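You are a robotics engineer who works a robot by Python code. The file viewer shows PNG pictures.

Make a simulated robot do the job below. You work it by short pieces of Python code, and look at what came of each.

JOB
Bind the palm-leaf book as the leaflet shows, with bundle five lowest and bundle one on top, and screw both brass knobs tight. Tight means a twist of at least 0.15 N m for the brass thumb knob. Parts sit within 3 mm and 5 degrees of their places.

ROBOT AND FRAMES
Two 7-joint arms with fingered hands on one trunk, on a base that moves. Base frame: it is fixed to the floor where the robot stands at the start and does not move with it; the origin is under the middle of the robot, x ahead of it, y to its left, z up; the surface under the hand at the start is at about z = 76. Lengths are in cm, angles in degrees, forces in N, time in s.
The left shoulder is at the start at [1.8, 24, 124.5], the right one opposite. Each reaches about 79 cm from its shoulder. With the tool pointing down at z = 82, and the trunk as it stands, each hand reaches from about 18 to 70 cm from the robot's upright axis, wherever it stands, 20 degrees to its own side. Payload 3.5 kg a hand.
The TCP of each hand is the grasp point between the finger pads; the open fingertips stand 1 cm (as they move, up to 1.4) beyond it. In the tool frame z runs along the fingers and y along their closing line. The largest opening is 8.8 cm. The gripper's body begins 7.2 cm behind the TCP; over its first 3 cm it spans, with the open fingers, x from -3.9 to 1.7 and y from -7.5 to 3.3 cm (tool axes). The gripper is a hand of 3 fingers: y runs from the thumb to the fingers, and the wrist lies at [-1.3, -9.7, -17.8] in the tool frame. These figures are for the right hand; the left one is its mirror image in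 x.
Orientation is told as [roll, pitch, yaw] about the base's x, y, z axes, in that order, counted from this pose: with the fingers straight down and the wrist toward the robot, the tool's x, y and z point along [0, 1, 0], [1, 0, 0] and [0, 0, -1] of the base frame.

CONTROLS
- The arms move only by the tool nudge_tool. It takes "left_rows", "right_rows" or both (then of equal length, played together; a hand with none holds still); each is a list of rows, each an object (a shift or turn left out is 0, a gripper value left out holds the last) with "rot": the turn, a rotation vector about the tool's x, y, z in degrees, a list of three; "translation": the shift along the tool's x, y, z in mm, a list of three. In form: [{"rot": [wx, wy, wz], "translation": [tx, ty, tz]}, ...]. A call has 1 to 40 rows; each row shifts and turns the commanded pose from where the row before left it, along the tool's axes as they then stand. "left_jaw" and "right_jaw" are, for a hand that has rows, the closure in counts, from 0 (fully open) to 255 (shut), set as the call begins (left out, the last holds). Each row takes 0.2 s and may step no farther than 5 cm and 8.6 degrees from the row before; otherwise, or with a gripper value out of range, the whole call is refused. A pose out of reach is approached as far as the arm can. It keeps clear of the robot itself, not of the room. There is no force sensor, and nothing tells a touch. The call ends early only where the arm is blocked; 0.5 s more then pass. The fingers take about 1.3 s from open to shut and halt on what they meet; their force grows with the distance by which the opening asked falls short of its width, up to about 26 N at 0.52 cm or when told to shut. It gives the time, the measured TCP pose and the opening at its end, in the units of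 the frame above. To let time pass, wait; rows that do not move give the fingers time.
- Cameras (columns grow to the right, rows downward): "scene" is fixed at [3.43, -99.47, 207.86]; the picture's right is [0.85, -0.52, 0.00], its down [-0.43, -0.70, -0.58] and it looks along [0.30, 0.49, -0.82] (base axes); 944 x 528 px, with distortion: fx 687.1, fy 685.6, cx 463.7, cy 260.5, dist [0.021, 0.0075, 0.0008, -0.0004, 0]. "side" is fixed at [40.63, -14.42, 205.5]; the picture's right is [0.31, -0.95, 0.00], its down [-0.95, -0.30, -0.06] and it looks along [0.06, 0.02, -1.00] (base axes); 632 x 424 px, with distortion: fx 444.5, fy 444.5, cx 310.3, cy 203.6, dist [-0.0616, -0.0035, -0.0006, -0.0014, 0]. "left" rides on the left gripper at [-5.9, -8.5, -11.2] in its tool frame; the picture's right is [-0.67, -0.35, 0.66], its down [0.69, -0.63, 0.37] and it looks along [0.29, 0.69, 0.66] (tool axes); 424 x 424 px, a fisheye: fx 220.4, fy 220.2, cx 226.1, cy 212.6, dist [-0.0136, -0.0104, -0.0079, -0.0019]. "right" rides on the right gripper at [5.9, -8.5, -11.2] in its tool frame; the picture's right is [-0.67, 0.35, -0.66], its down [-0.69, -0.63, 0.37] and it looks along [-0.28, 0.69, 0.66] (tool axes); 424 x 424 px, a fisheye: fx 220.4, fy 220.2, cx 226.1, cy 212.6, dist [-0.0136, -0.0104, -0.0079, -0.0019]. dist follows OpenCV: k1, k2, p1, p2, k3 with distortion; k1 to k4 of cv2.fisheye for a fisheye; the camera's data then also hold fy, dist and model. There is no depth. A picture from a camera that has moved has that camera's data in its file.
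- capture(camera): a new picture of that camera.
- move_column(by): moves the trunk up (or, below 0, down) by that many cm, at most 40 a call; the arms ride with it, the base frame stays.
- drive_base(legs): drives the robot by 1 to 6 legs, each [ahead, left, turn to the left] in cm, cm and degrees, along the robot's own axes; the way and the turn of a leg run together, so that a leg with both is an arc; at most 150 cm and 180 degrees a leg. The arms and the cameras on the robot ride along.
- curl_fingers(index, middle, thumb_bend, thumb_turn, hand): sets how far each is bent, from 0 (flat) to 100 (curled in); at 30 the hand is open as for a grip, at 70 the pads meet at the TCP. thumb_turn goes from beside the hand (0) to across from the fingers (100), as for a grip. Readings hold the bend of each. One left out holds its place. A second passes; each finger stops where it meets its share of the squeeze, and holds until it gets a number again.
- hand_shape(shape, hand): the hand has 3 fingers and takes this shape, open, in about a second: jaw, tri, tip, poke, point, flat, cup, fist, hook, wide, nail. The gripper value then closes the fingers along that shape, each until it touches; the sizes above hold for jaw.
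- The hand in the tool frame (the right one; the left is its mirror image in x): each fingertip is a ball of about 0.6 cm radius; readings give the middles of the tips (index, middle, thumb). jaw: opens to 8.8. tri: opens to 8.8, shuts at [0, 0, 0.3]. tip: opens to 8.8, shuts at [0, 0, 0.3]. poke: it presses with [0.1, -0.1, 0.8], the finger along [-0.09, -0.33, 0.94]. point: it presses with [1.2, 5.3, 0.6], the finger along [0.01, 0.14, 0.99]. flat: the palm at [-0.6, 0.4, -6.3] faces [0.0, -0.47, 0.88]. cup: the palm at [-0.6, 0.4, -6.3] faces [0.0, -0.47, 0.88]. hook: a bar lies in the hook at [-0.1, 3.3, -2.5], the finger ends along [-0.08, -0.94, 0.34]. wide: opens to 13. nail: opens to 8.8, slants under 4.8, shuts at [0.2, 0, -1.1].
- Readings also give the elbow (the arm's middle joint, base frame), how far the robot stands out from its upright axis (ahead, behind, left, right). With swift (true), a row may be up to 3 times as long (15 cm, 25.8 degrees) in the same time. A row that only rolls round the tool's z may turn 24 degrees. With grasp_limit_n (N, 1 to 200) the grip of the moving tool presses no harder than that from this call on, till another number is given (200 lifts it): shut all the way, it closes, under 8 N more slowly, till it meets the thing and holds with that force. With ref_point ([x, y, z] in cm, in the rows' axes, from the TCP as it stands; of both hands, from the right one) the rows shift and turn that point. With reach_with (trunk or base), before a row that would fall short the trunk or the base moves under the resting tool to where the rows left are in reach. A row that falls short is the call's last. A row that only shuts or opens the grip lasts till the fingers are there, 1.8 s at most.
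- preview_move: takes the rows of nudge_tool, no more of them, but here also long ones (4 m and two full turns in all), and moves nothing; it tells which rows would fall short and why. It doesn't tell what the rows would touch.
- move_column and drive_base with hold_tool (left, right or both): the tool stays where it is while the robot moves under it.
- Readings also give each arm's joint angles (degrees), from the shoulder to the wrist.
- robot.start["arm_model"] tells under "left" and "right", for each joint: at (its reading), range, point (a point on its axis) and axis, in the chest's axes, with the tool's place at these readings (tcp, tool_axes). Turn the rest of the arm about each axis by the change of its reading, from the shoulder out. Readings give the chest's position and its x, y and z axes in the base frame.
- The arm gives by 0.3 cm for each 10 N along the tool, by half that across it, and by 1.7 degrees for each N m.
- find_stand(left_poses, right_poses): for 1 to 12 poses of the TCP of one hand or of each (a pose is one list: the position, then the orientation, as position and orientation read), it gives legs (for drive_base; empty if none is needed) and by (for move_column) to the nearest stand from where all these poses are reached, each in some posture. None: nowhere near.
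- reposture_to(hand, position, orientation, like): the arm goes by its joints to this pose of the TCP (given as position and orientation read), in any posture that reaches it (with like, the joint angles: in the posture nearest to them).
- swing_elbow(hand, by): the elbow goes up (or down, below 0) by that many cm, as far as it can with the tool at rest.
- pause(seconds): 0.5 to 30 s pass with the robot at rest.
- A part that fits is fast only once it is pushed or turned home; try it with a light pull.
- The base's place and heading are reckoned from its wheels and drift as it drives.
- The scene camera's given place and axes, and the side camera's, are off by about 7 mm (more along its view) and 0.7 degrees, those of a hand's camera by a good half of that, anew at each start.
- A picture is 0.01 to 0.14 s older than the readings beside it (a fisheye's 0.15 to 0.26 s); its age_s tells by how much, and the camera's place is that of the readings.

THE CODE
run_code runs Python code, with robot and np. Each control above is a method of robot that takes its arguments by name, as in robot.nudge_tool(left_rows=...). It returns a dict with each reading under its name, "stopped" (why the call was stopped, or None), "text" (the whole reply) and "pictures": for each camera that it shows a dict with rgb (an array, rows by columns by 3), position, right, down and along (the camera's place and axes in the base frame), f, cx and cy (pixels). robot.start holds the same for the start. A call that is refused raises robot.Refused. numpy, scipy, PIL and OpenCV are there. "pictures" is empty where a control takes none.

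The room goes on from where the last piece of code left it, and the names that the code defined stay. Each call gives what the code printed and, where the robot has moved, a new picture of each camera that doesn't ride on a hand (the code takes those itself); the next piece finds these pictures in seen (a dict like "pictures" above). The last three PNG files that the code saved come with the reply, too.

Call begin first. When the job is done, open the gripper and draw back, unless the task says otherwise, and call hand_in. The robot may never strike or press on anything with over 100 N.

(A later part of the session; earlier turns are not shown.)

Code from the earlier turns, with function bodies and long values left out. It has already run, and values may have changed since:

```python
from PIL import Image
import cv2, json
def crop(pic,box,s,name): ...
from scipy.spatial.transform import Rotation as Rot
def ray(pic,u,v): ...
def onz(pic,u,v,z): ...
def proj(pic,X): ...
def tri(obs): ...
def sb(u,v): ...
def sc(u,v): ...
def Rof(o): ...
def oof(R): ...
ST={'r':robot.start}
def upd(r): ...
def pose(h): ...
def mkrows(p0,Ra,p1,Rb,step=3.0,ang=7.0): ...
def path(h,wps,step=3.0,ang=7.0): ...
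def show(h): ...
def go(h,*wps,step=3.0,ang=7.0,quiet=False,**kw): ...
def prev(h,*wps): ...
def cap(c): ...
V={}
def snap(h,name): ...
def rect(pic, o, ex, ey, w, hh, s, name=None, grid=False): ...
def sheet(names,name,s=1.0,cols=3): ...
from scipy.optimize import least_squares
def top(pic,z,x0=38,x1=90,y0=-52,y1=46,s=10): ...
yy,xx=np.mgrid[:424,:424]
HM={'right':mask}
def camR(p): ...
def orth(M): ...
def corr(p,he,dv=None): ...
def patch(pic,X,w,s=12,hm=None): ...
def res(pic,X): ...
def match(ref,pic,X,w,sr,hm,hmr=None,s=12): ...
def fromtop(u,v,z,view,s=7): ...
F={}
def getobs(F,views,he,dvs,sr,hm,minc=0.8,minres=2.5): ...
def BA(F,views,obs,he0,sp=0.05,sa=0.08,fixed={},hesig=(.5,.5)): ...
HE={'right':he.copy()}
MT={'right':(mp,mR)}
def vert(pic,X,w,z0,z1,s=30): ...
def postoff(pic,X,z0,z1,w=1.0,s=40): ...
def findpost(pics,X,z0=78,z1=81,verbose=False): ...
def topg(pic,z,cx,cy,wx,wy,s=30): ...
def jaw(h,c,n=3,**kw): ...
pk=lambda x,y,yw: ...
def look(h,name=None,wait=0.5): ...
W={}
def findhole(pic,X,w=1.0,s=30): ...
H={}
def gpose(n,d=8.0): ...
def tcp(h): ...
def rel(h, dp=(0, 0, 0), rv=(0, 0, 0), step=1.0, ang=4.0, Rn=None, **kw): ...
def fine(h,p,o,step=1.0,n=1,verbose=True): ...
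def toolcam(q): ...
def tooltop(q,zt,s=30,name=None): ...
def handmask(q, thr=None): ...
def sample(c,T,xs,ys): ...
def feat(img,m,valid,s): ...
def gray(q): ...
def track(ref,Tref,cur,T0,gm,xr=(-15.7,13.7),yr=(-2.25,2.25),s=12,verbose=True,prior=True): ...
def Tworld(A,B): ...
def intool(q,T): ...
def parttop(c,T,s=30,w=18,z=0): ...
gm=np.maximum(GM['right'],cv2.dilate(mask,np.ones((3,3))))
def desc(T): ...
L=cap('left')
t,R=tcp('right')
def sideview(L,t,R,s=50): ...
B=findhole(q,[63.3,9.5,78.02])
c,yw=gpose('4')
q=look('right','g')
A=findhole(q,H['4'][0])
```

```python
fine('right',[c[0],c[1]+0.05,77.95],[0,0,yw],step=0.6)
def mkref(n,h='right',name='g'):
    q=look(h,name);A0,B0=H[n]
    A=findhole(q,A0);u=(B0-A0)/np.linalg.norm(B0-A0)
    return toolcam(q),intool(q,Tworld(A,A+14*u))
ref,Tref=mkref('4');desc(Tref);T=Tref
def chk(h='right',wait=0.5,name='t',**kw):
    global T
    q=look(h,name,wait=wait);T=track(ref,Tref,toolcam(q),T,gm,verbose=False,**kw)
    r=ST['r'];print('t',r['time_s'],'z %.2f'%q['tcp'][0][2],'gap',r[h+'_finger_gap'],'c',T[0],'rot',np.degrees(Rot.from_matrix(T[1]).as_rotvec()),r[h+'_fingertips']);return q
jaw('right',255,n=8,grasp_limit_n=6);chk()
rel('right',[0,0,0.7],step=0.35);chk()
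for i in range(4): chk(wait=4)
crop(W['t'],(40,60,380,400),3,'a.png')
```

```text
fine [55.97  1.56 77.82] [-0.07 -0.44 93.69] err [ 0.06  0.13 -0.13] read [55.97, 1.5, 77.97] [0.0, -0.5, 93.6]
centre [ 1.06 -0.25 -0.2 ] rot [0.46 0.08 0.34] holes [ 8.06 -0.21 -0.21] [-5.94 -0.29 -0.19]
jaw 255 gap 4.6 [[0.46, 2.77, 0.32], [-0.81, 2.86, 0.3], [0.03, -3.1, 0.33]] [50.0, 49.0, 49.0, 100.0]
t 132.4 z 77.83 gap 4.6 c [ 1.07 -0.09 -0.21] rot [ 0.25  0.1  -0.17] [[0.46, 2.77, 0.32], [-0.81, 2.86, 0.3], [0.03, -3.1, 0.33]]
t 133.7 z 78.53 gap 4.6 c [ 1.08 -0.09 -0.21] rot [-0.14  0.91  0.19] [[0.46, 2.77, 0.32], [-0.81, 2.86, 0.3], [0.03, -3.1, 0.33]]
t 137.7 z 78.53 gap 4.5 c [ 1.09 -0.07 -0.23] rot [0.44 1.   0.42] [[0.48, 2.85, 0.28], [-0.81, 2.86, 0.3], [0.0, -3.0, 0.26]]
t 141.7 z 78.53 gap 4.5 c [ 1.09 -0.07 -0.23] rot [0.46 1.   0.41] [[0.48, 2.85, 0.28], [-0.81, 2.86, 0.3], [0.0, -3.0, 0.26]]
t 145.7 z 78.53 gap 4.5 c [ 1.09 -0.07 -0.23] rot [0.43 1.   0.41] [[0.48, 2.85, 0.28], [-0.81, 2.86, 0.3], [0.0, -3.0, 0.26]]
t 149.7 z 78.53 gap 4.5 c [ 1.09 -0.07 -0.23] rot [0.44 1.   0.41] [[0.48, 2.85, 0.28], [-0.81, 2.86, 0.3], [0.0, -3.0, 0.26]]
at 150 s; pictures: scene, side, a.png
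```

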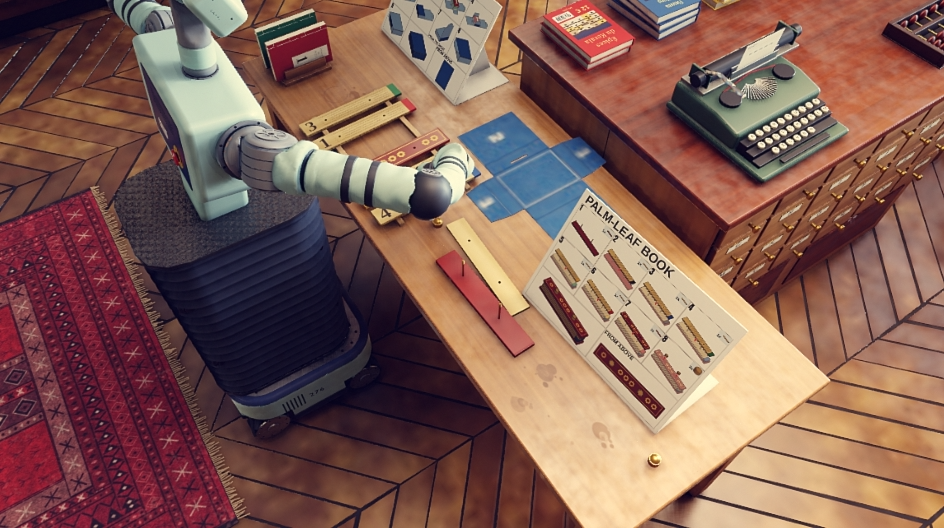

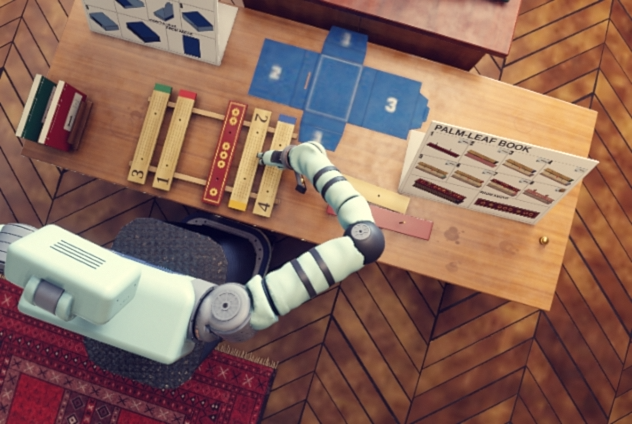

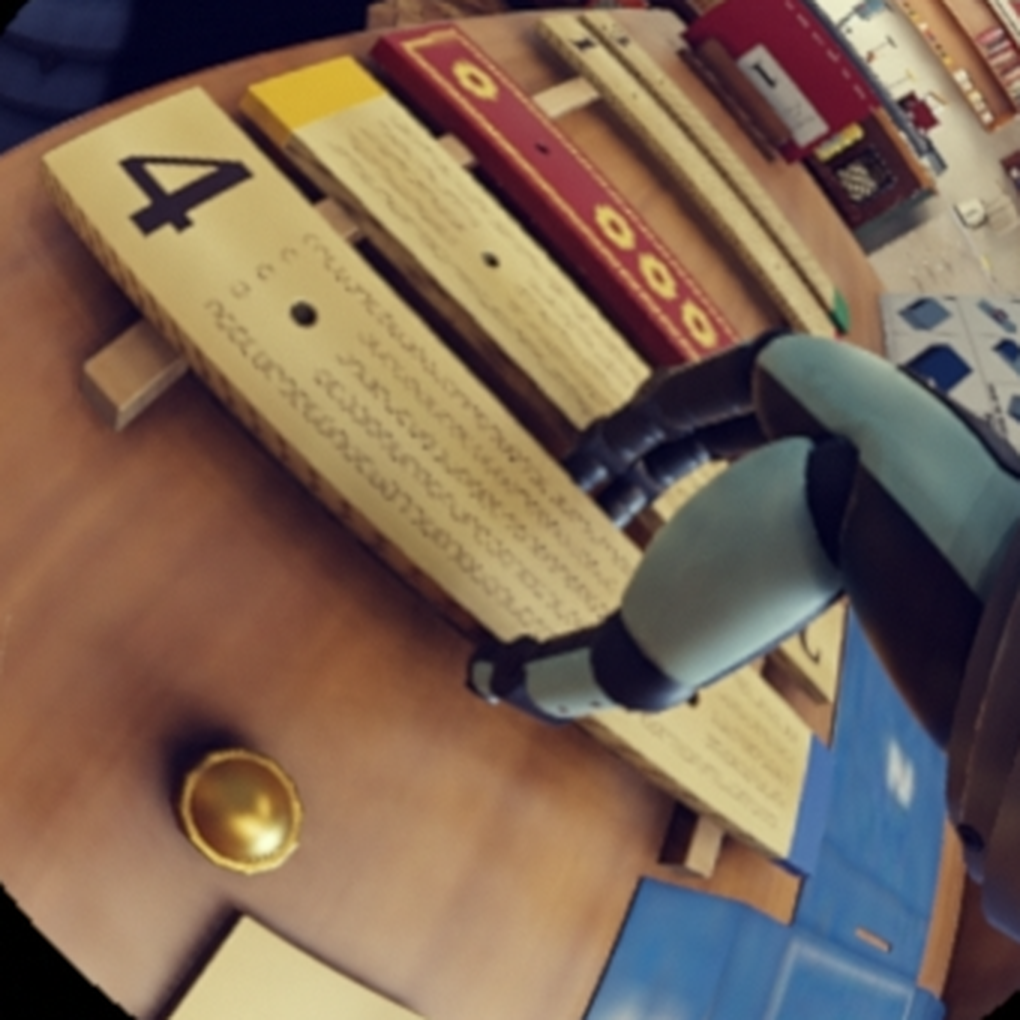

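```python
rel('right',[0,0,0.8],step=0.4);chk()
def rows(*L): return [{'translation':[float(a) for a in l[:3]],'rot':[float(a) for a in (l[3:] if len(l)>3 else (0,0,0))]} for l in L]
for i in range(3):
    upd(robot.nudge_tool(right_rows=rows((0,0,0,0,0,5),(0,0,0),(0,0,0,0,0,-5),(0,0,0,0,0,-5),(0,0,0),(0,0,0,0,0,5),(0,0,0),(15,0,0),(0,0,0),(-15,0,0),(0,0,0),(0,-8,0),(0,0,0),(0,8,0),(0,0,0),(0,0,-10),(0,0,0),(0,0,10))))
    chk()
    if abs(T[0][2]+0.22)>0.15 or np.degrees(Rot.from_matrix(T[1]).magnitude())>4: break
```

```text
t 150.9 z 79.45 gap 4.5 c [ 1.09 -0.07 -0.23] rot [0.45 0.99 0.42] [[0.48, 2.85, 0.28], [-0.81, 2.86, 0.3], [0.0, -3.0, 0.26]]
t 155.3 z 79.29 gap 4.55 c [ 1.09 -0.06 -0.21] rot [ 0.31 -0.39  1.2 ] [[0.48, 2.85, 0.28], [-1.09, 2.91, 0.27], [0.13, -3.0, 0.17]]
t 159.8 z 79.38 gap 4.52 c [ 1.08 -0.07 -0.22] rot [0.56 0.86 0.2 ] [[0.48, 2.85, 0.28], [-0.95, 2.9, 0.27], [0.01, -3.01, 0.23]]
t 164.3 z 79.43 gap 4.49 c [ 1.09 -0.07 -0.22] rot [0.72 0.86 0.56] [[0.48, 2.85, 0.28], [-0.95, 2.9, 0.27], [0.01, -3.01, 0.23]]
at 164 s; pictures: scene, side
```

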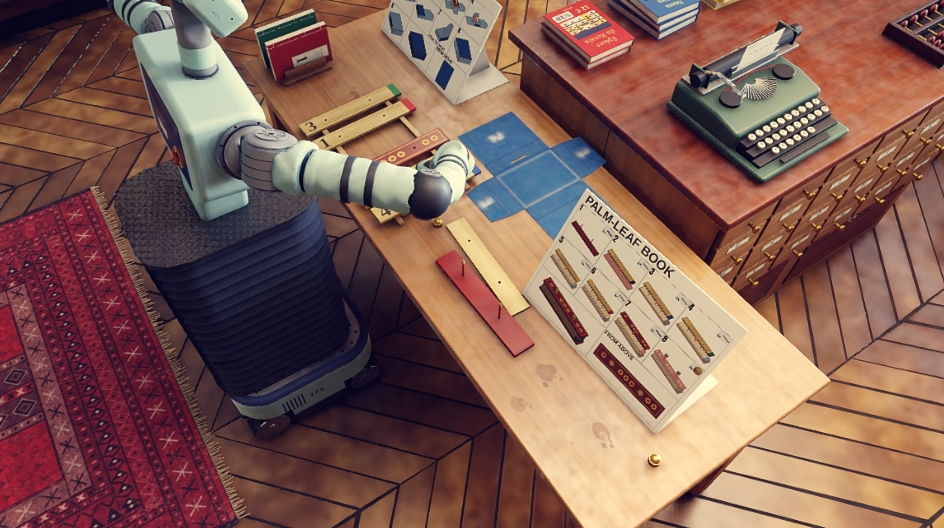

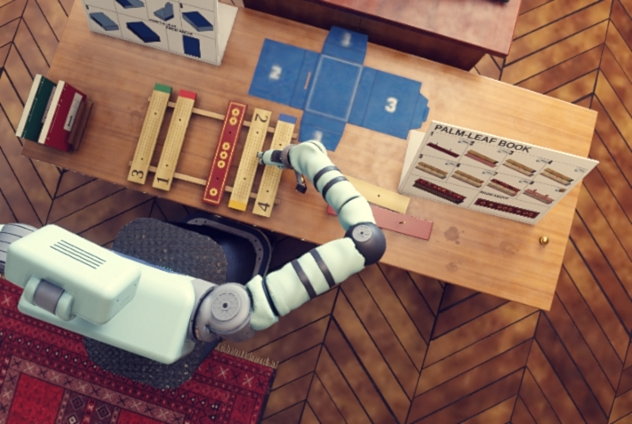

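```python
rel('right',[0,0,-1.0],step=0.4);chk()
jaw('right',255,n=3,grasp_limit_n=15);chk()
for i in range(6):
    upd(robot.nudge_tool(right_rows=rows((0,0,0,0,0,2),(0,0,0,0,0,-2),(0,0,0,0,0,-2),(0,0,0,0,0,2),(8,0,0),(-8,0,0),(0,-4,0),(0,4,0))))
    chk()
    if abs(T[0][2]+0.22)>0.12 or np.degrees(Rot.from_matrix(T[1]).magnitude())>3: break
jaw('right',255,n=3,grasp_limit_n=6);chk()
```

```text
t 165.8 z 78.35 gap 4.49 c [ 1.09 -0.07 -0.22] rot [0.71 0.83 0.56] [[0.48, 2.85, 0.28], [-0.95, 2.9, 0.27], [0.01, -3.01, 0.23]]
jaw 255 gap 4.33 [[0.54, 2.85, 0.36], [-0.93, 2.78, 0.34], [0.08, -2.91, 0.31]] [50.0, 50.0, 54.0, 100.0]
t 167.0 z 78.36 gap 4.28 c [ 1.08 -0.09 -0.15] rot [ 0.61 -2.24  0.67] [[0.54, 2.76, 0.4], [-0.93, 2.78, 0.34], [0.08, -2.91, 0.31]]
t 169.3 z 78.29 gap 4.28 c [ 1.08 -0.09 -0.15] rot [ 0.61 -2.24  0.64] [[0.54, 2.76, 0.4], [-0.93, 2.78, 0.34], [0.08, -2.91, 0.31]]
t 171.9 z 78.32 gap 4.28 c [ 1.08 -0.09 -0.15] rot [ 0.59 -2.26  0.64] [[0.54, 2.76, 0.4], [-0.93, 2.78, 0.34], [0.08, -2.91, 0.31]]
t 174.2 z 78.36 gap 4.29 c [ 1.08 -0.09 -0.15] rot [ 0.53 -2.32  0.65] [[0.58, 2.77, 0.45], [-0.96, 2.79, 0.25], [0.08, -2.91, 0.31]]
t 176.6 z 78.41 gap 4.26 c [ 1.07 -0.1  -0.16] rot [ 0.75 -1.2  -0.59] [[0.58, 2.77, 0.45], [-0.96, 2.79, 0.25], [0.08, -2.91, 0.31]]
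t 179.2 z 78.30 gap 4.22 c [ 1.06 -0.09 -0.18] rot [ 0.95 -0.14  0.35] [[0.45, 2.78, 0.33], [-0.96, 2.79, 0.25], [0.08, -2.91, 0.31]]
t 181.5 z 78.32 gap 4.22 c [ 1.06 -0.09 -0.18] rot [ 0.96 -0.13  0.3 ] [[0.45, 2.78, 0.33], [-0.96, 2.79, 0.25], [0.08, -2.91, 0.31]]
jaw 255 gap 4.43 [[0.57, 2.81, 0.3], [-0.96, 2.79, 0.25], [0.0, -2.94, 0.21]] [50.0, 50.0, 50.0, 100.0]
t 183.1 z 78.32 gap 4.45 c [ 1.06 -0.11 -0.2 ] rot [0.18 0.53 0.56] [[0.56, 2.79, 0.4], [-0.96, 2.79, 0.25], [0.0, -2.94, 0.21]]
at 183 s; pictures: scene, side
```

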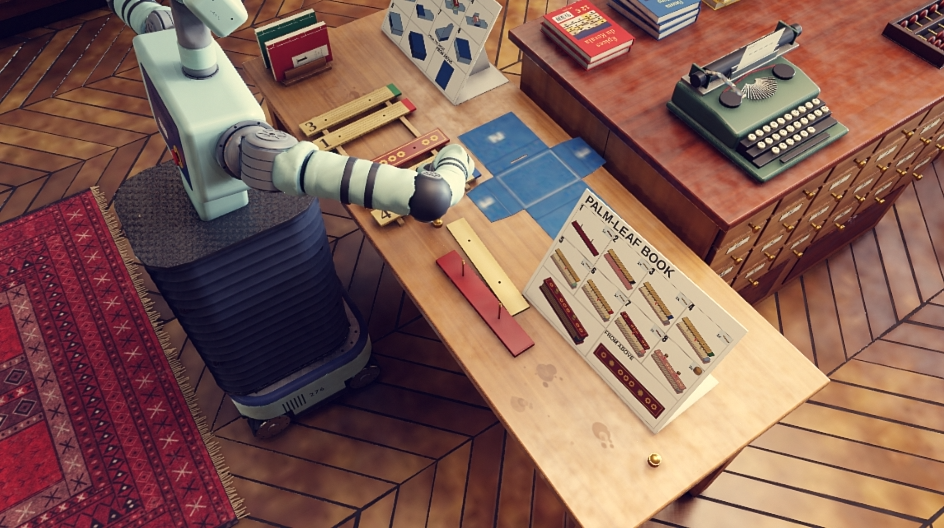

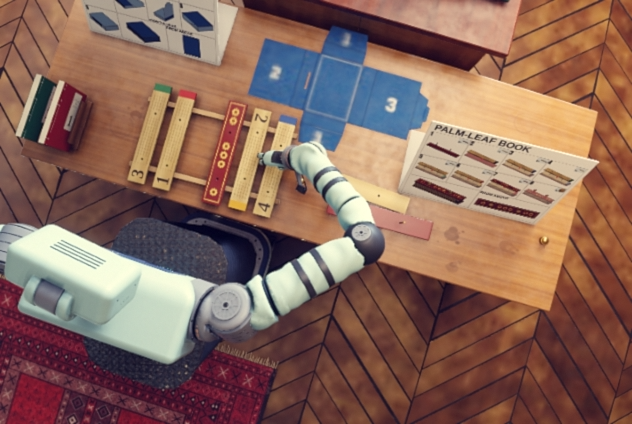

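```python
fine('right',[c[0],c[1]+0.05,77.85],[0,0,yw],step=0.3);chk()
jaw('right',80,n=4)
rel('right',[-1.5,-0.09,0.1],step=0.6)
q=look('right','t');A=findhole(q,H['4'][0]);print(A,q['tcp'][0])
T=intool(q,Tworld(A,A+H['4'][1]-H['4'][0]));chk()
jaw('right',255,n=8,grasp_limit_n=6);chk()
rel('right',[0,0,0.7],step=0.35);chk()
rel('right',[0,0,0.8],step=0.35);chk()
for i in range(2):
    upd(robot.nudge_tool(right_rows=rows((0,0,0,0,0,2),(0,0,0,0,0,-2),(0,0,0,0,0,-2),(0,0,0,0,0,2),(8,0,0),(-8,0,0),(0,-4,0),(0,4,0),(0,0,-8),(0,0,8))))
    chk()
crop(W['t'],(40,60,380,400),3,'a.png')
```

```text
fine [55.77  1.48 77.89] [-0.15 -0.01 93.47] err [-0.15  0.05  0.04] read [56.01, 1.43, 78.0] [-0.2, 0.0, 93.6]
t 184.2 z 77.89 gap 4.45 c [ 1.07 -0.12 -0.2 ] rot [0.19 0.28 0.82] [[0.56, 2.79, 0.4], [-0.96, 2.79, 0.25], [0.0, -2.94, 0.21]]
jaw 80 gap 6.0 [[0.5, 3.62, 0.23], [-0.94, 3.66, 0.37], [0.0, -3.63, 0.26]] [43.0, 43.0, 42.0, 99.0]
[47.78  1.04 78.02] [54.37  1.38 78.05]
t 188.1 z 78.05 gap 6.0 c [-0.39 -0.12 -0.08] rot [-0.41  0.13  0.64] [[0.5, 3.62, 0.23], [-0.94, 3.66, 0.37], [0.0, -3.63, 0.26]]
jaw 255 gap 4.56 [[0.46, 2.84, 0.32], [-0.96, 2.9, 0.3], [-0.08, -2.98, 0.13]] [50.0, 50.0, 50.0, 100.0]
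t 190.7 z 78.03 gap 4.56 c [-0.39 -0.13 -0.11] rot [-0.38  0.18  0.77] [[0.46, 2.84, 0.32], [-0.96, 2.9, 0.3], [-0.08, -2.98, 0.13]]
t 192.1 z 78.67 gap 4.56 c [-0.4  -0.13 -0.09] rot [-0.38  2.44  0.86] [[0.46, 2.84, 0.32], [-0.96, 2.9, 0.3], [-0.08, -2.98, 0.13]]
t 193.5 z 79.55 gap 4.59 c [-0.45 -0.14 -0.07] rot [-1.01  2.51 -0.3 ] [[0.46, 2.84, 0.32], [-0.9, 2.96, 0.3], [-0.1, -3.07, 0.27]]
t 196.5 z 79.59 gap 4.56 c [-0.44 -0.11 -0.08] rot [-0.43  1.56  0.69] [[0.46, 2.84, 0.32], [-0.9, 2.96, 0.3], [-0.01, -2.96, 0.25]]
t 199.3 z 79.52 gap 4.56 c [-0.45 -0.11 -0.08] rot [-0.35  1.8   0.67] [[0.46, 2.84, 0.32], [-0.9, 2.96, 0.3], [-0.01, -2.96, 0.25]]
at 199 s; pictures: scene, side, a.png
```

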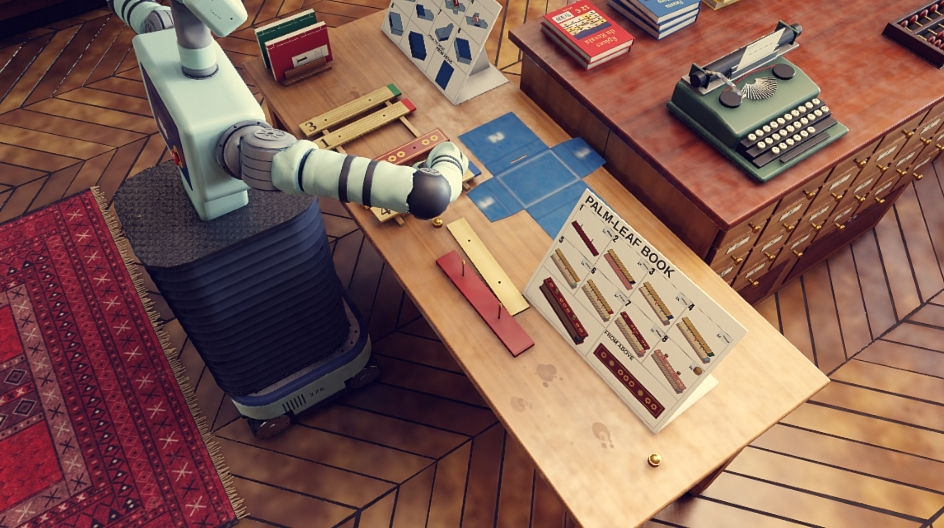

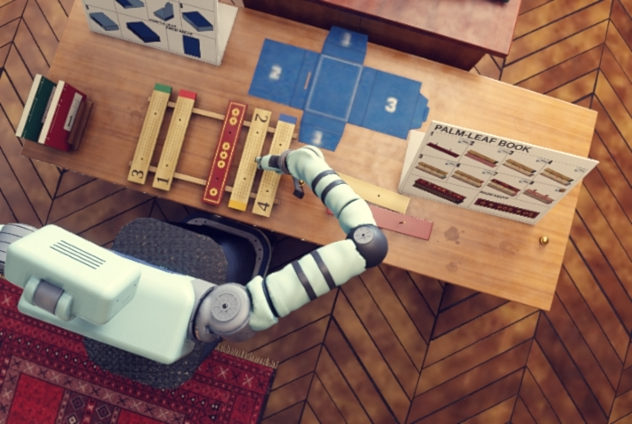

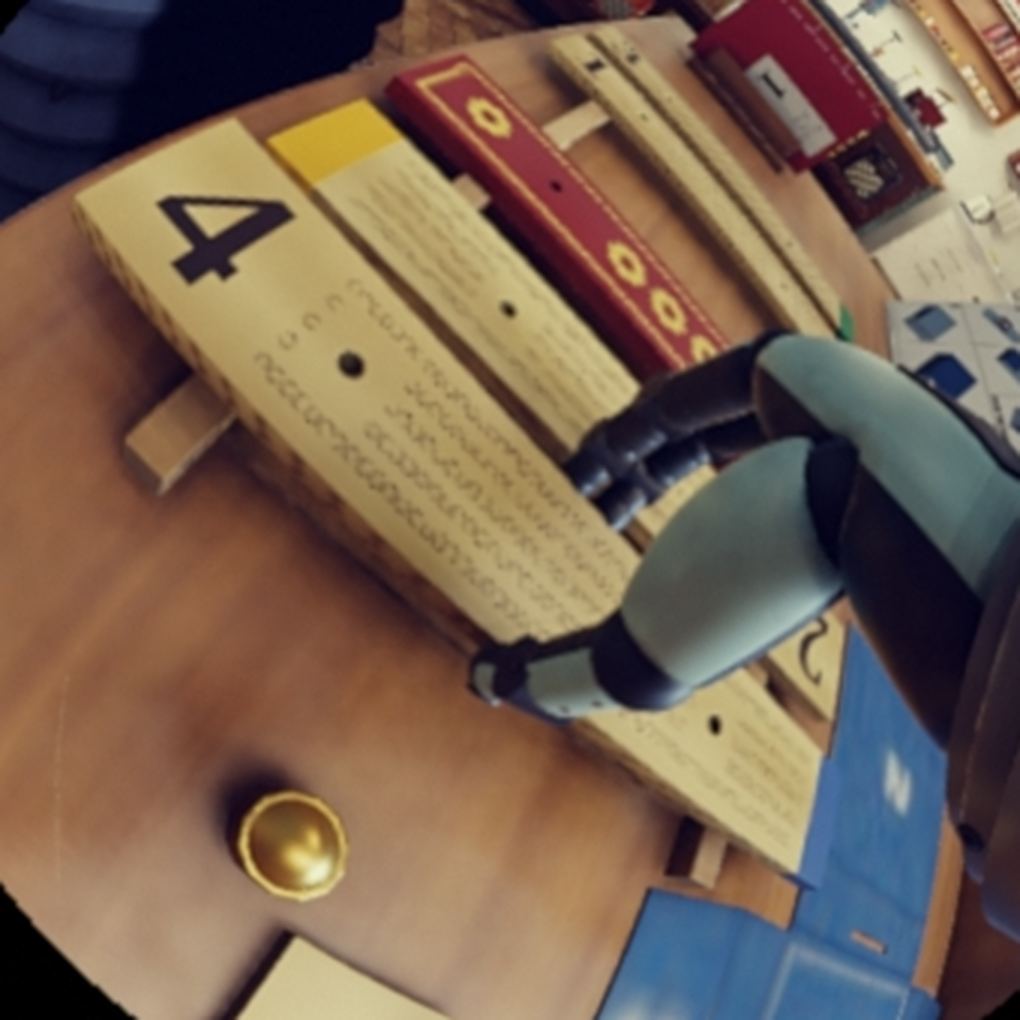

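```python
t,R=tcp('right');rel('right',[0.05,-0.08,78.0-t[2]],step=0.3);chk()
jaw('right',80,n=4)
rel('right',[0,0,6],step=1.5)
go('right',([54,-8,92],[0,0,45]),([52,-24,96],[0,0,20]))
posesL={'l1':([52,30,92],[0,0,-10]),'l2':([52,20,88],[0,0,-45]),'l3':([55,18,88],[0,0,-87]),'l4':([52,24,92],[0,25,-40]),'l5':([54,22,90],[0,-28,-30]),'l6':([52,22,92],[-28,0,-30]),'l7':([52,28,92],[22,0,-40]),'l8':([54,24.4,85],[0,0,-87])}
r=prev('left',([46,45,106],[0,0,0]),*posesL.values())
```

```text
t 201.3 z 78.05 gap 4.56 c [-0.44 -0.11 -0.09] rot [-0.34  0.17  0.66] [[0.46, 2.84, 0.32], [-0.9, 2.96, 0.3], [-0.01, -2.96, 0.25]]
jaw 80 gap 6.06 [[0.48, 3.6, 0.26], [-0.94, 3.51, 0.28], [0.04, -3.72, 0.32]] [43.0, 43.0, 43.0, 99.0]
right t 207.3 [51.92, -23.87, 96.07] [-0.2, -0.1, 19.9] gap 6.06 J [101.9, 121.8, -110.8, 122.3, 109.9, -38.8, 4.7] elb [16.38, -33.52, 123.35]
left hand would fall short: row 2, 3, 4, 5, 6, 7, 8, 9, 10, 11, 12, 13, 14, 15, 16, 17, 18, 19, 20, 21, 22, 23, 24, 25 (row 2: joint 4 at its end (1 is at the shoulder); short by 0.6 cm and 0.0 degrees; another posture of the arm reaches the last pose; with reach_with the robot looks for a place from which the rows are in reach)
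left fingertips at the last pose, as now bent (base frame): [[53.5, 19.4, 85.0], [54.9, 19.4, 84.9], [53.5, 29.3, 85.1]]
at 207 s; pictures: scene, side
```

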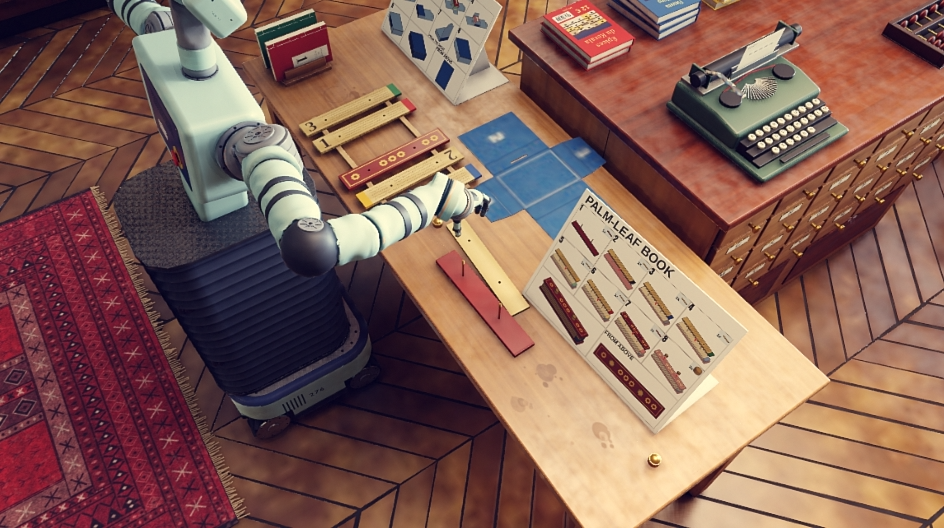

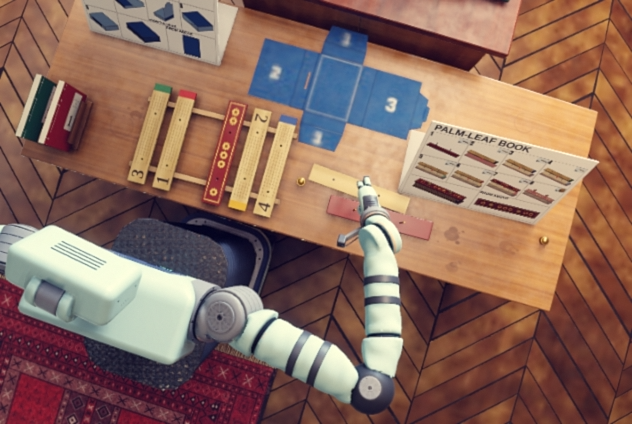

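```python
r=upd(robot.move_column(by=10));print(r['chest position'],r['left_position'],r['right_position'])
go('right',([52,-10,106],[0,0,10]))
r=upd(robot.drive_base(legs=[[-9,-25,0]]));print(r['robot x, y, heading'],r['chest position']);show('left');show('right')
AM=robot.start['arm_model']
def fk(h,J,all=False):
    m=AM[h];R=np.eye(3);t=np.zeros(3);pts=[]
    for i in range(7):
        a=np.array(m['axis'][i]);p=np.array(m['point'][i]);pts.append(R@p+t)
        Ri=Rot.from_rotvec(a/np.linalg.norm(a)*np.radians(J[i]-m['at'][i])).as_matrix()
        t=t+R@(p-Ri@p);R=R@Ri
    o=(R@np.array(m['tcp'])+t,R@np.array(m['tool_axes']).T)
    return (o+(np.array(pts),)) if all else o
def chest():
    r=ST['r'];return np.array(r['chest position']),np.array(r['chest axes']).T
for h in ('left','right'):
    t,R=fk(h,ST['r'][h+'_joint angles']);cp,cR=chest();print(cp+cR@t,oof(cR@R))
def ik(h,p,o,J0,ch=None,w=0.02):
    cp,cR=chest() if ch is None else ch
    Rb=np.array(o) if np.ndim(o)==2 else Rof(o);rg=np.array(AM[h]['range'])
    J0=np.clip(np.array(J0,float),rg[:,0]+1,rg[:,1]-1)
    def f(J):
        t,R=fk(h,J);return np.concatenate([cp+cR@t-p,Rot.from_matrix(Rb.T@cR@R).as_rotvec()*30,(J-J0)*w*0.1])
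    s=least_squares(f,J0,bounds=(rg[:,0],rg[:,1]));t,R,pts=fk(h,s.x,True)
    return s.x.round(0),round(float(np.linalg.norm(s.fun[:6])),2),(cp+cR@pts[3]).round(0)
JN=[20,20,10,100,55,-95,20]
for p,o in [([58,-15,78],[0,0,0]),([58,-15,90],[45,0,0]),([58,-12,95],[90,0,0]),([52,-12,95],[90,0,0])]:print('R',p,o,ik('right',p,o,JN))
for p,o in [([58,-12,95],[-90,0,0]),([52,-12,95],[-90,0,0]),([58,-5,92],[-45,0,0]),([55,0,85],[0,0,0]),([54.5,24,78],[0,0,-87])]:print('L',p,o,ik('left',p,o,JN))
```

```text
[10.74, 18.94, 124.69] [41.92, 64.2, 119.61] [51.78, -23.87, 105.87]
right t 210.6 [51.96, -10.2, 106.16] [0.0, 0.5, 9.7] gap 6.06 J [59.6, 97.7, -63.4, 135.8, 76.9, -60.6, 74.7] elb [23.75, -33.68, 131.12]
[3.2, -6.48, 0.0] [1.51, -6.57, 124.6]
left t 213.1 [32.94, 38.72, 119.74] [-0.3, -0.5, -0.3] gap 8.78 J [-38.9, 80.6, 68.5, 125.5, 121.1, -95.4, 48.6] elb [-1.52, 46.85, 124.78]
right t 213.1 [42.61, -35.73, 106.01] [0.0, 0.5, 9.6] gap 6.06 J [59.5, 97.8, -63.4, 135.8, 76.9, -60.5, 74.5] elb [14.56, -59.14, 131.17]
[ 32.83  38.51 119.96] [-0.29 -0.58 -0.32]
[ 42.4  -35.91 106.12] [0.14 0.48 9.67]
R [58, -15, 78] [0, 0, 0] (array([ 31.,  -2., -15.,  63.,   8., -65.,  46.]), 0.0, array([ 22., -27.,  99.]))
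R [58, -15, 90] [45, 0, 0] (array([ 26.,  -3.,   9.,  82.,  56., -75.,  31.]), 0.0, array([ 20., -28.,  98.]))
R [58, -12, 95] [90, 0, 0] (array([ 29., -11.,  27.,  67.,  95., -76.,  17.]), 0.0, array([ 20., -25.,  99.]))
R [52, -12, 95] [90, 0, 0] (array([ 16., -14.,  20.,  83.,  95., -78.,  23.]), 0.0, array([ 14., -24.,  96.]))
L [58, -12, 95] [-90, 0, 0] (array([ 31., -20.,  24.,  62.,  87., -64.,   8.]), 0.0, array([ 20.,   6., 100.]))
L [52, -12, 95] [-90, 0, 0] (array([ 16., -23.,  13.,  79.,  85., -65.,  14.]), 0.0, array([14.,  6., 98.]))
L [58, -5, 92] [-45, 0, 0] (array([ 28.,  -9.,   5.,  83.,  47., -73.,  37.]), 0.0, array([20., 11., 98.]))
L [55, 0, 85] [0, 0, 0] (array([ 26.,  -4., -16.,  84.,  13., -85.,  50.]), 0.0, array([20., 13., 98.]))
L [54.5, 24, 78] [0, 0, -87] (array([ 50.,  22.,  19.,  18.,  73., -99., -84.]), 0.02, array([ 31.,  26., 109.]))
at 213 s; pictures: scene, side
```

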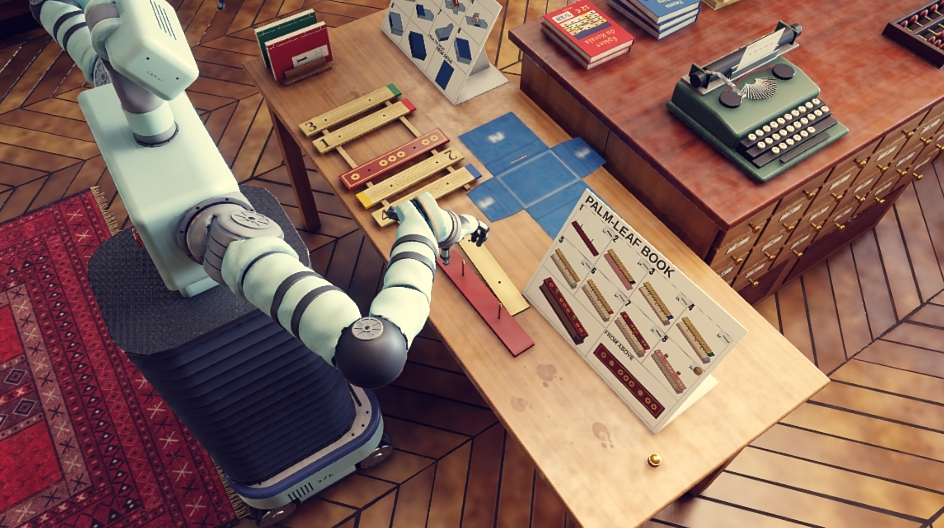

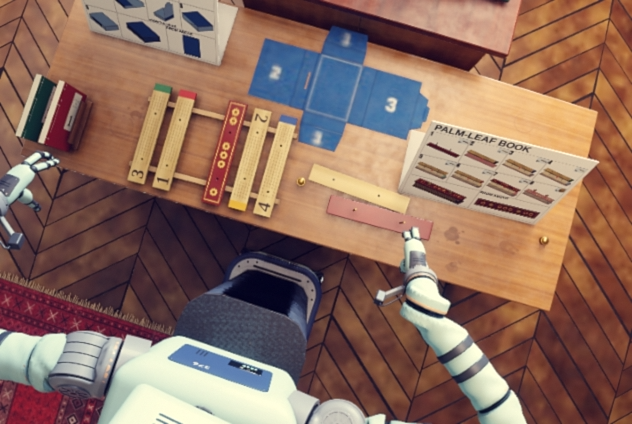

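```python
J,e,el=ik('right',[46,-35,104],[0,0,5],[25,25,10,110,65,-120,45]);print(J,e,el)
r=upd(robot.reposture_to(hand='right',position=[46,-35,104],orientation=[0,0,5],like=[float(j) for j in J]));show('right')
J,e,el=ik('left',[46,28,106],[0,0,-10],[25,25,10,110,65,-120,45]);print(J,e,el)
r=upd(robot.reposture_to(hand='left',position=[46,28,106],orientation=[0,0,-10],like=[float(j) for j in J]));show('left')
posesL={'l1':([52,16,92],[0,0,-10]),'l2':([52,18,88],[0,0,-45]),'l3':([54,14,88],[0,0,-87]),'l4':([52,18,92],[0,25,-40]),'l5':([54,18,90],[0,-28,-30]),'l6':([52,18,92],[-30,0,-30]),'l7':([52,24,92],[22,0,-40]),'l8':([54,24.4,86],[0,0,-75]),'l9':([52,4,88],[0,0,0])}
r=prev('left',*posesL.values())
```

```text
[  22.   30.    5.  127.   81. -134.   66.] 0.0 [ 18. -45. 101.]
right t 214.9 [45.97, -34.95, 103.92] [0.3, 0.2, 4.9] gap 6.07 J [21.1, 47.8, -3.9, 127.8, 81.5, -116.5, 69.8] elb [16.96, -51.82, 106.2]
[  19.   40.   15.  123.   92. -128.   54.] 0.0 [ 17.  36. 104.]
left t 216.8 [45.99, 28.05, 105.91] [0.2, 0.2, -10.2] gap 8.78 J [16.1, 55.8, 6.4, 122.9, 90.2, -108.1, 53.9] elb [14.57, 42.06, 108.98]
every row is in reach
left fingertips at the last pose, as now bent (base frame): [[57.1, 3.4, 88.0], [57.1, 4.8, 87.9], [47.1, 3.9, 88.1]]
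at 217 s; pictures: scene, side
```

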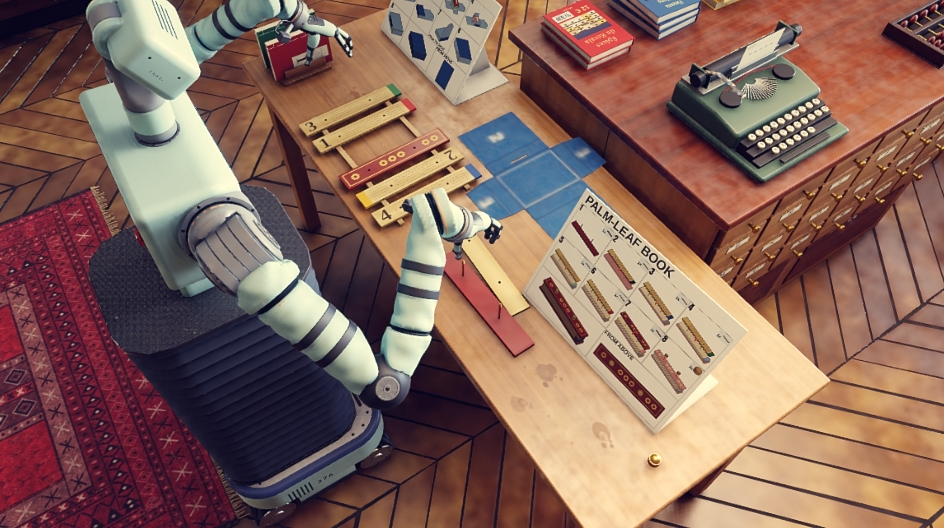

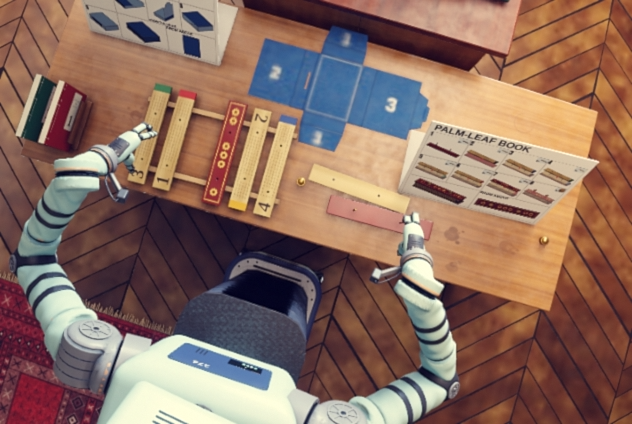

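```python
for k,w in posesL.items():
    r=go('left',w)
    if r['stopped']: break
    snap('left',k)
vl=list(posesL)
maskL=np.zeros((424,424),np.uint8)
polyL=(np.array([(640,700),(645,765),(600,770),(520,740),(440,700),(330,640),(250,750),(250,850),(200,930),(0,975),(0,445),(60,450),(150,520),(260,420),(350,390),(400,405),(520,460),(525,500),(490,530),(510,620),(600,660)])/2.3).astype(np.int32)
cv2.fillPoly(maskL,[polyL],255);maskL[np.hypot(xx-226,yy-212.6)>222]=255;HM['left']=maskL
FL={n:[F[n][0].copy(),F[n][1]] for n in ['2n','2f','cn','cf','d2','fl1','fl2','fl3','y1','box1','box2','box3','bc1','bc2','bc4','bc5']}
FL['4n']=[np.array([47.8,1.0,78.02]),1.0];FL['4f']=[np.array([61.8,1.8,78.02]),1.0];FL['d4']=[np.array([43.8,0,78.02]),1.8]
FL['1n']=[H['1'][0].copy(),1.0];FL['1f']=[H['1'][1].copy(),1.0];FL['d1']=[np.array([42,31.4,78.02]),1.8];FL['3n']=[H['3'][0].copy(),1.0];FL['3f']=[H['3'][1].copy(),1.0]
heL=np.zeros(6);dvL={}
for sr in (1.3,0.7,0.4):
    obs=getobs(FL,vl,heL,dvL,sr,maskL,minres=2.2);heL,dvL=BA(FL,vl,obs,heL)
for k in dvL:print(k,dvL[k])
for n in FL:print(n,FL[n][0],sum(o[0]==n for o in obs))
HE['left']=heL.copy()
mp=np.mean([V[k]['tcp'][1].T@(V[k]['position']-V[k]['tcp'][0]) for k in vl],0)
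mR=orth(np.mean([V[k]['tcp'][1].T@camR(V[k]) for k in vl],0));print(mp,mR*100)
MT['left']=(mp,mR)
sheet(vl,'a.png',1.0)
```

```text
left t 218.8 [52.23, 15.81, 92.17] [-0.1, -0.1, -10.0] gap 8.78 J [22.0, 32.5, -17.2, 108.2, 53.8, -93.1, 49.5] elb [18.85, 32.01, 101.19]
left t 221.4 [51.95, 18.1, 87.84] [0.2, -0.2, -45.0] gap 8.78 J [22.5, 40.2, -18.2, 93.7, 80.0, -75.8, -2.6] elb [18.7, 35.24, 103.51]
left t 224.3 [54.06, 14.0, 88.09] [-0.1, -0.1, -87.0] gap 8.78 J [40.1, 34.6, -25.2, 68.9, 108.7, -95.6, -41.8] elb [26.64, 31.0, 106.42]
left t 227.3 [51.93, 18.06, 92.01] [0.1, 24.8, -39.9] gap 8.78 J [43.9, 45.3, -36.9, 88.2, 92.0, -102.4, 28.6] elb [26.93, 34.98, 110.35]
left t 230.2 [53.99, 17.94, 90.08] [-0.2, -27.8, -29.7] gap 8.78 J [9.5, 38.9, -14.2, 100.0, 65.4, -36.5, -8.8] elb [12.22, 35.52, 101.15]
left t 232.9 [51.96, 17.96, 92.0] [-30.0, -0.1, -30.2] gap 8.78 J [28.6, 50.0, -24.2, 83.8, 110.8, -70.8, 8.9] elb [20.68, 38.6, 107.95]
left t 236.0 [51.83, 23.97, 91.93] [22.0, 0.0, -39.9] gap 8.78 J [19.9, 56.0, -26.2, 109.2, 57.0, -65.4, 12.1] elb [16.12, 41.09, 108.29]
left t 238.7 [54.12, 24.51, 86.12] [0.1, -0.1, -75.1] gap 8.78 J [38.4, 48.2, -33.6, 63.2, 118.5, -81.0, -51.7] elb [24.77, 36.5, 109.62]
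left t 242.5 [51.92, 3.79, 88.01] [0.1, -0.2, 0.5] gap 8.78 J [32.2, 24.4, -40.4, 100.3, 38.5, -96.5, 80.9] elb [23.46, 26.57, 101.66]
n 122 rms px 0.09599459330988304 med 0.05277405928755741 he [-0.13 -0.17 -0.16 -0.34  0.55 -0.17]
sd [0.07 0.07 0.11 0.11 0.1  0.13]
n 123 rms px 0.09440647642846314 med 0.04974609498739824 he [-0.14 -0.17 -0.16 -0.35  0.57 -0.17]
sd [0.07 0.07 0.11 0.11 0.1  0.13]
n 123 rms px 0.09301646915778244 med 0.047150166835493224 he [-0.14 -0.17 -0.16 -0.35  0.56 -0.17]
sd [0.07 0.07 0.11 0.11 0.1  0.13]
l1 [-0.03  0.01 -0.02 -0.04  0.02 -0.02]
l2 [ 0.02 -0.02  0.01  0.02 -0.04 -0.09]
l3 [ 0.03  0.   -0.02  0.02 -0.02 -0.  ]
l4 [-0.02  0.02  0.   -0.02  0.01  0.01]
l5 [-0.02  0.03  0.09 -0.01 -0.01  0.05]
l6 [ 0.06 -0.02  0.06 -0.   -0.04  0.04]
l7 [ 0.02 -0.06 -0.01 -0.02  0.01 -0.02]
l8 [-0.01  0.02 -0.01  0.03  0.01 -0.02]
l9 [-0.03  0.   -0.04 -0.02  0.06  0.11]
2n [49.32  8.96 77.94] 8
2f [63.02  9.8  77.95] 5
cn [47.26 16.46 78.12] 9
cf [60.97 17.13 78.19] 4
d2 [67.27  9.87 78.03] 3
fl1 [42.72 15.92 78.17] 7
fl2 [54.06 16.54 78.18] 4
fl3 [65.13 17.69 78.24] 3
y1 [42.33  7.76 77.99] 7
box1 [67.8  -8.74 76.23] 7
box2 [82.28 10.6  76.44] 2
box3 [ 83.91 -25.32  76.19] 0
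bc1 [ 65.25 -14.61  76.1 ] 6
bc2 [ 74.11 -15.05  76.26] 3
bc4 [74.67 -2.01 76.18] 6
bc5 [73.42 16.19 76.78] 3
4n [47.62  0.84 77.94] 8
4f [61.57  1.67 77.98] 8
d4 [43.56 -0.17 77.97] 6
1n [45.89 31.8  77.91] 6
1f [60.06 32.61 77.89] 6
d1 [41.61 31.55 77.94] 3
3n [45.4  39.41 77.88] 4
3f [59.68 40.37 77.95] 5
[ -5.87  -8.59 -11.27] [[-67.02  68.5   28.56]
 [-34.73 -62.96  69.5 ]
 [ 65.59  36.66  65.99]]
at 243 s; pictures: scene, side, a.png
```

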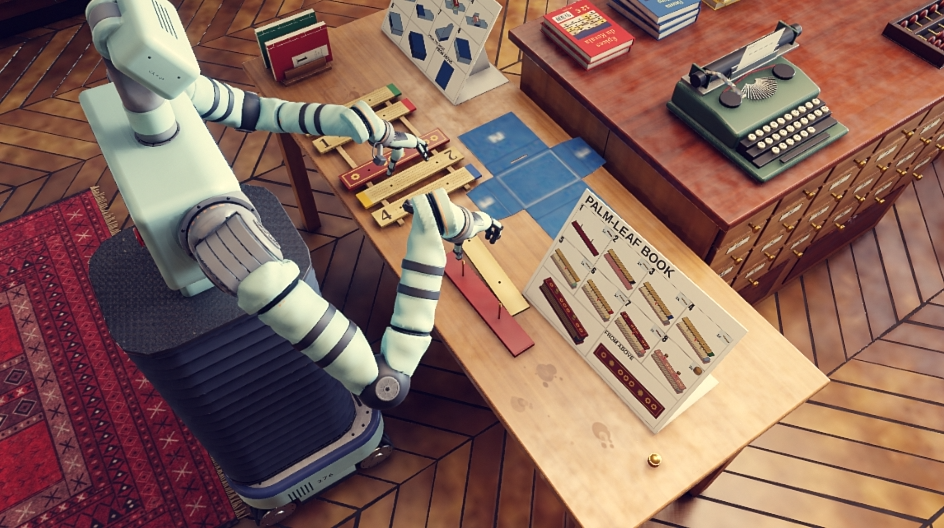

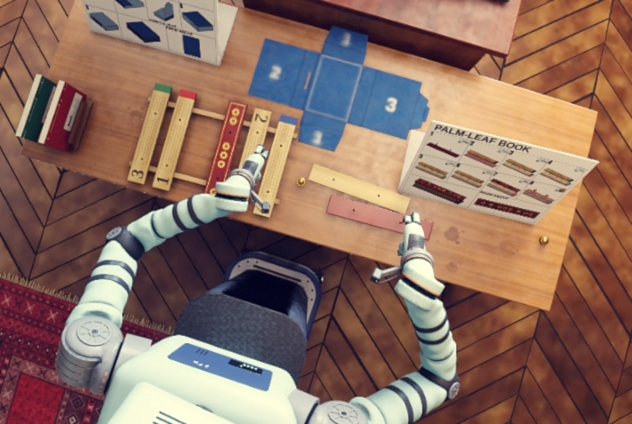

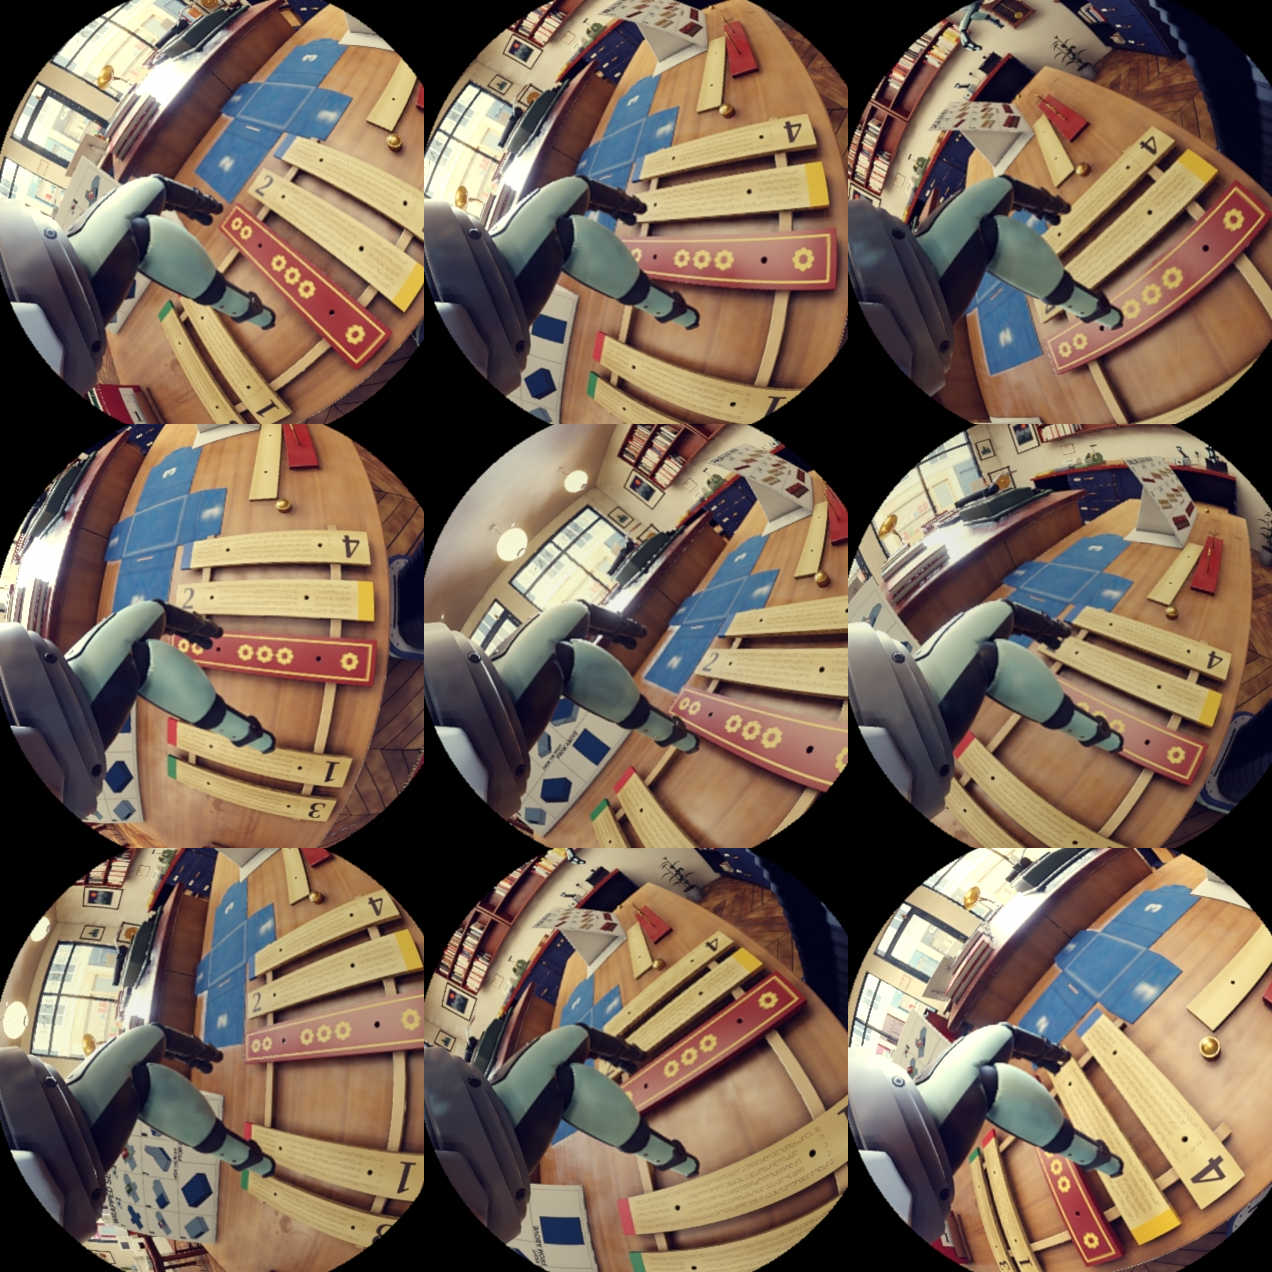

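```python
go('left',([48,22,98],[0,0,-10]))
go('right',([54,-26,88],[0,0,5]))
q=look('right','f1')
zb=76.8
A=findhole(q,[57.3,-15.8,zb]);B=findhole(q,[56.8,-29.8,zb]);print(A,B,np.linalg.norm(A-B))
go('right',([56,-17,85],[0,0,25]))
q2=look('right','f2');A2=findhole(q2,A);print(A2,tri([(q,*proj(q,A)),(q2,*proj(q2,A2))]))
Image.fromarray(np.vstack([topg(x,zb,56,-22,9,20,30) for x in (q,q2)])).save('a.png')
```

```text
left t 245.5 [48.31, 22.07, 97.88] [-0.1, 0.0, -10.2] gap 8.78 J [20.0, 57.4, -17.6, 119.8, 70.0, -87.7, 57.4] elb [16.09, 41.52, 109.63]
right t 248.1 [54.18, -26.19, 87.96] [-0.4, -0.2, 4.8] gap 6.07 J [24.7, 27.8, -23.7, 99.0, 42.7, -86.6, 53.9] elb [19.86, -42.35, 100.49]
[ 57.02 -16.15  76.8 ] [ 56.51 -30.12  76.8 ] 13.977562934095882
right t 249.9 [55.94, -16.93, 84.97] [0.3, 0.0, 25.3] gap 6.07 J [33.2, 22.4, -33.1, 85.1, 46.9, -72.3, 34.4] elb [23.82, -38.69, 101.14]
[ 57.14 -16.14  76.8 ] (array([ 57.06, -16.15,  76.84]), [array([ 0.3, -0.4]), array([-0.4,  0.3])])
at 250 s; pictures: scene, side, a.png
```

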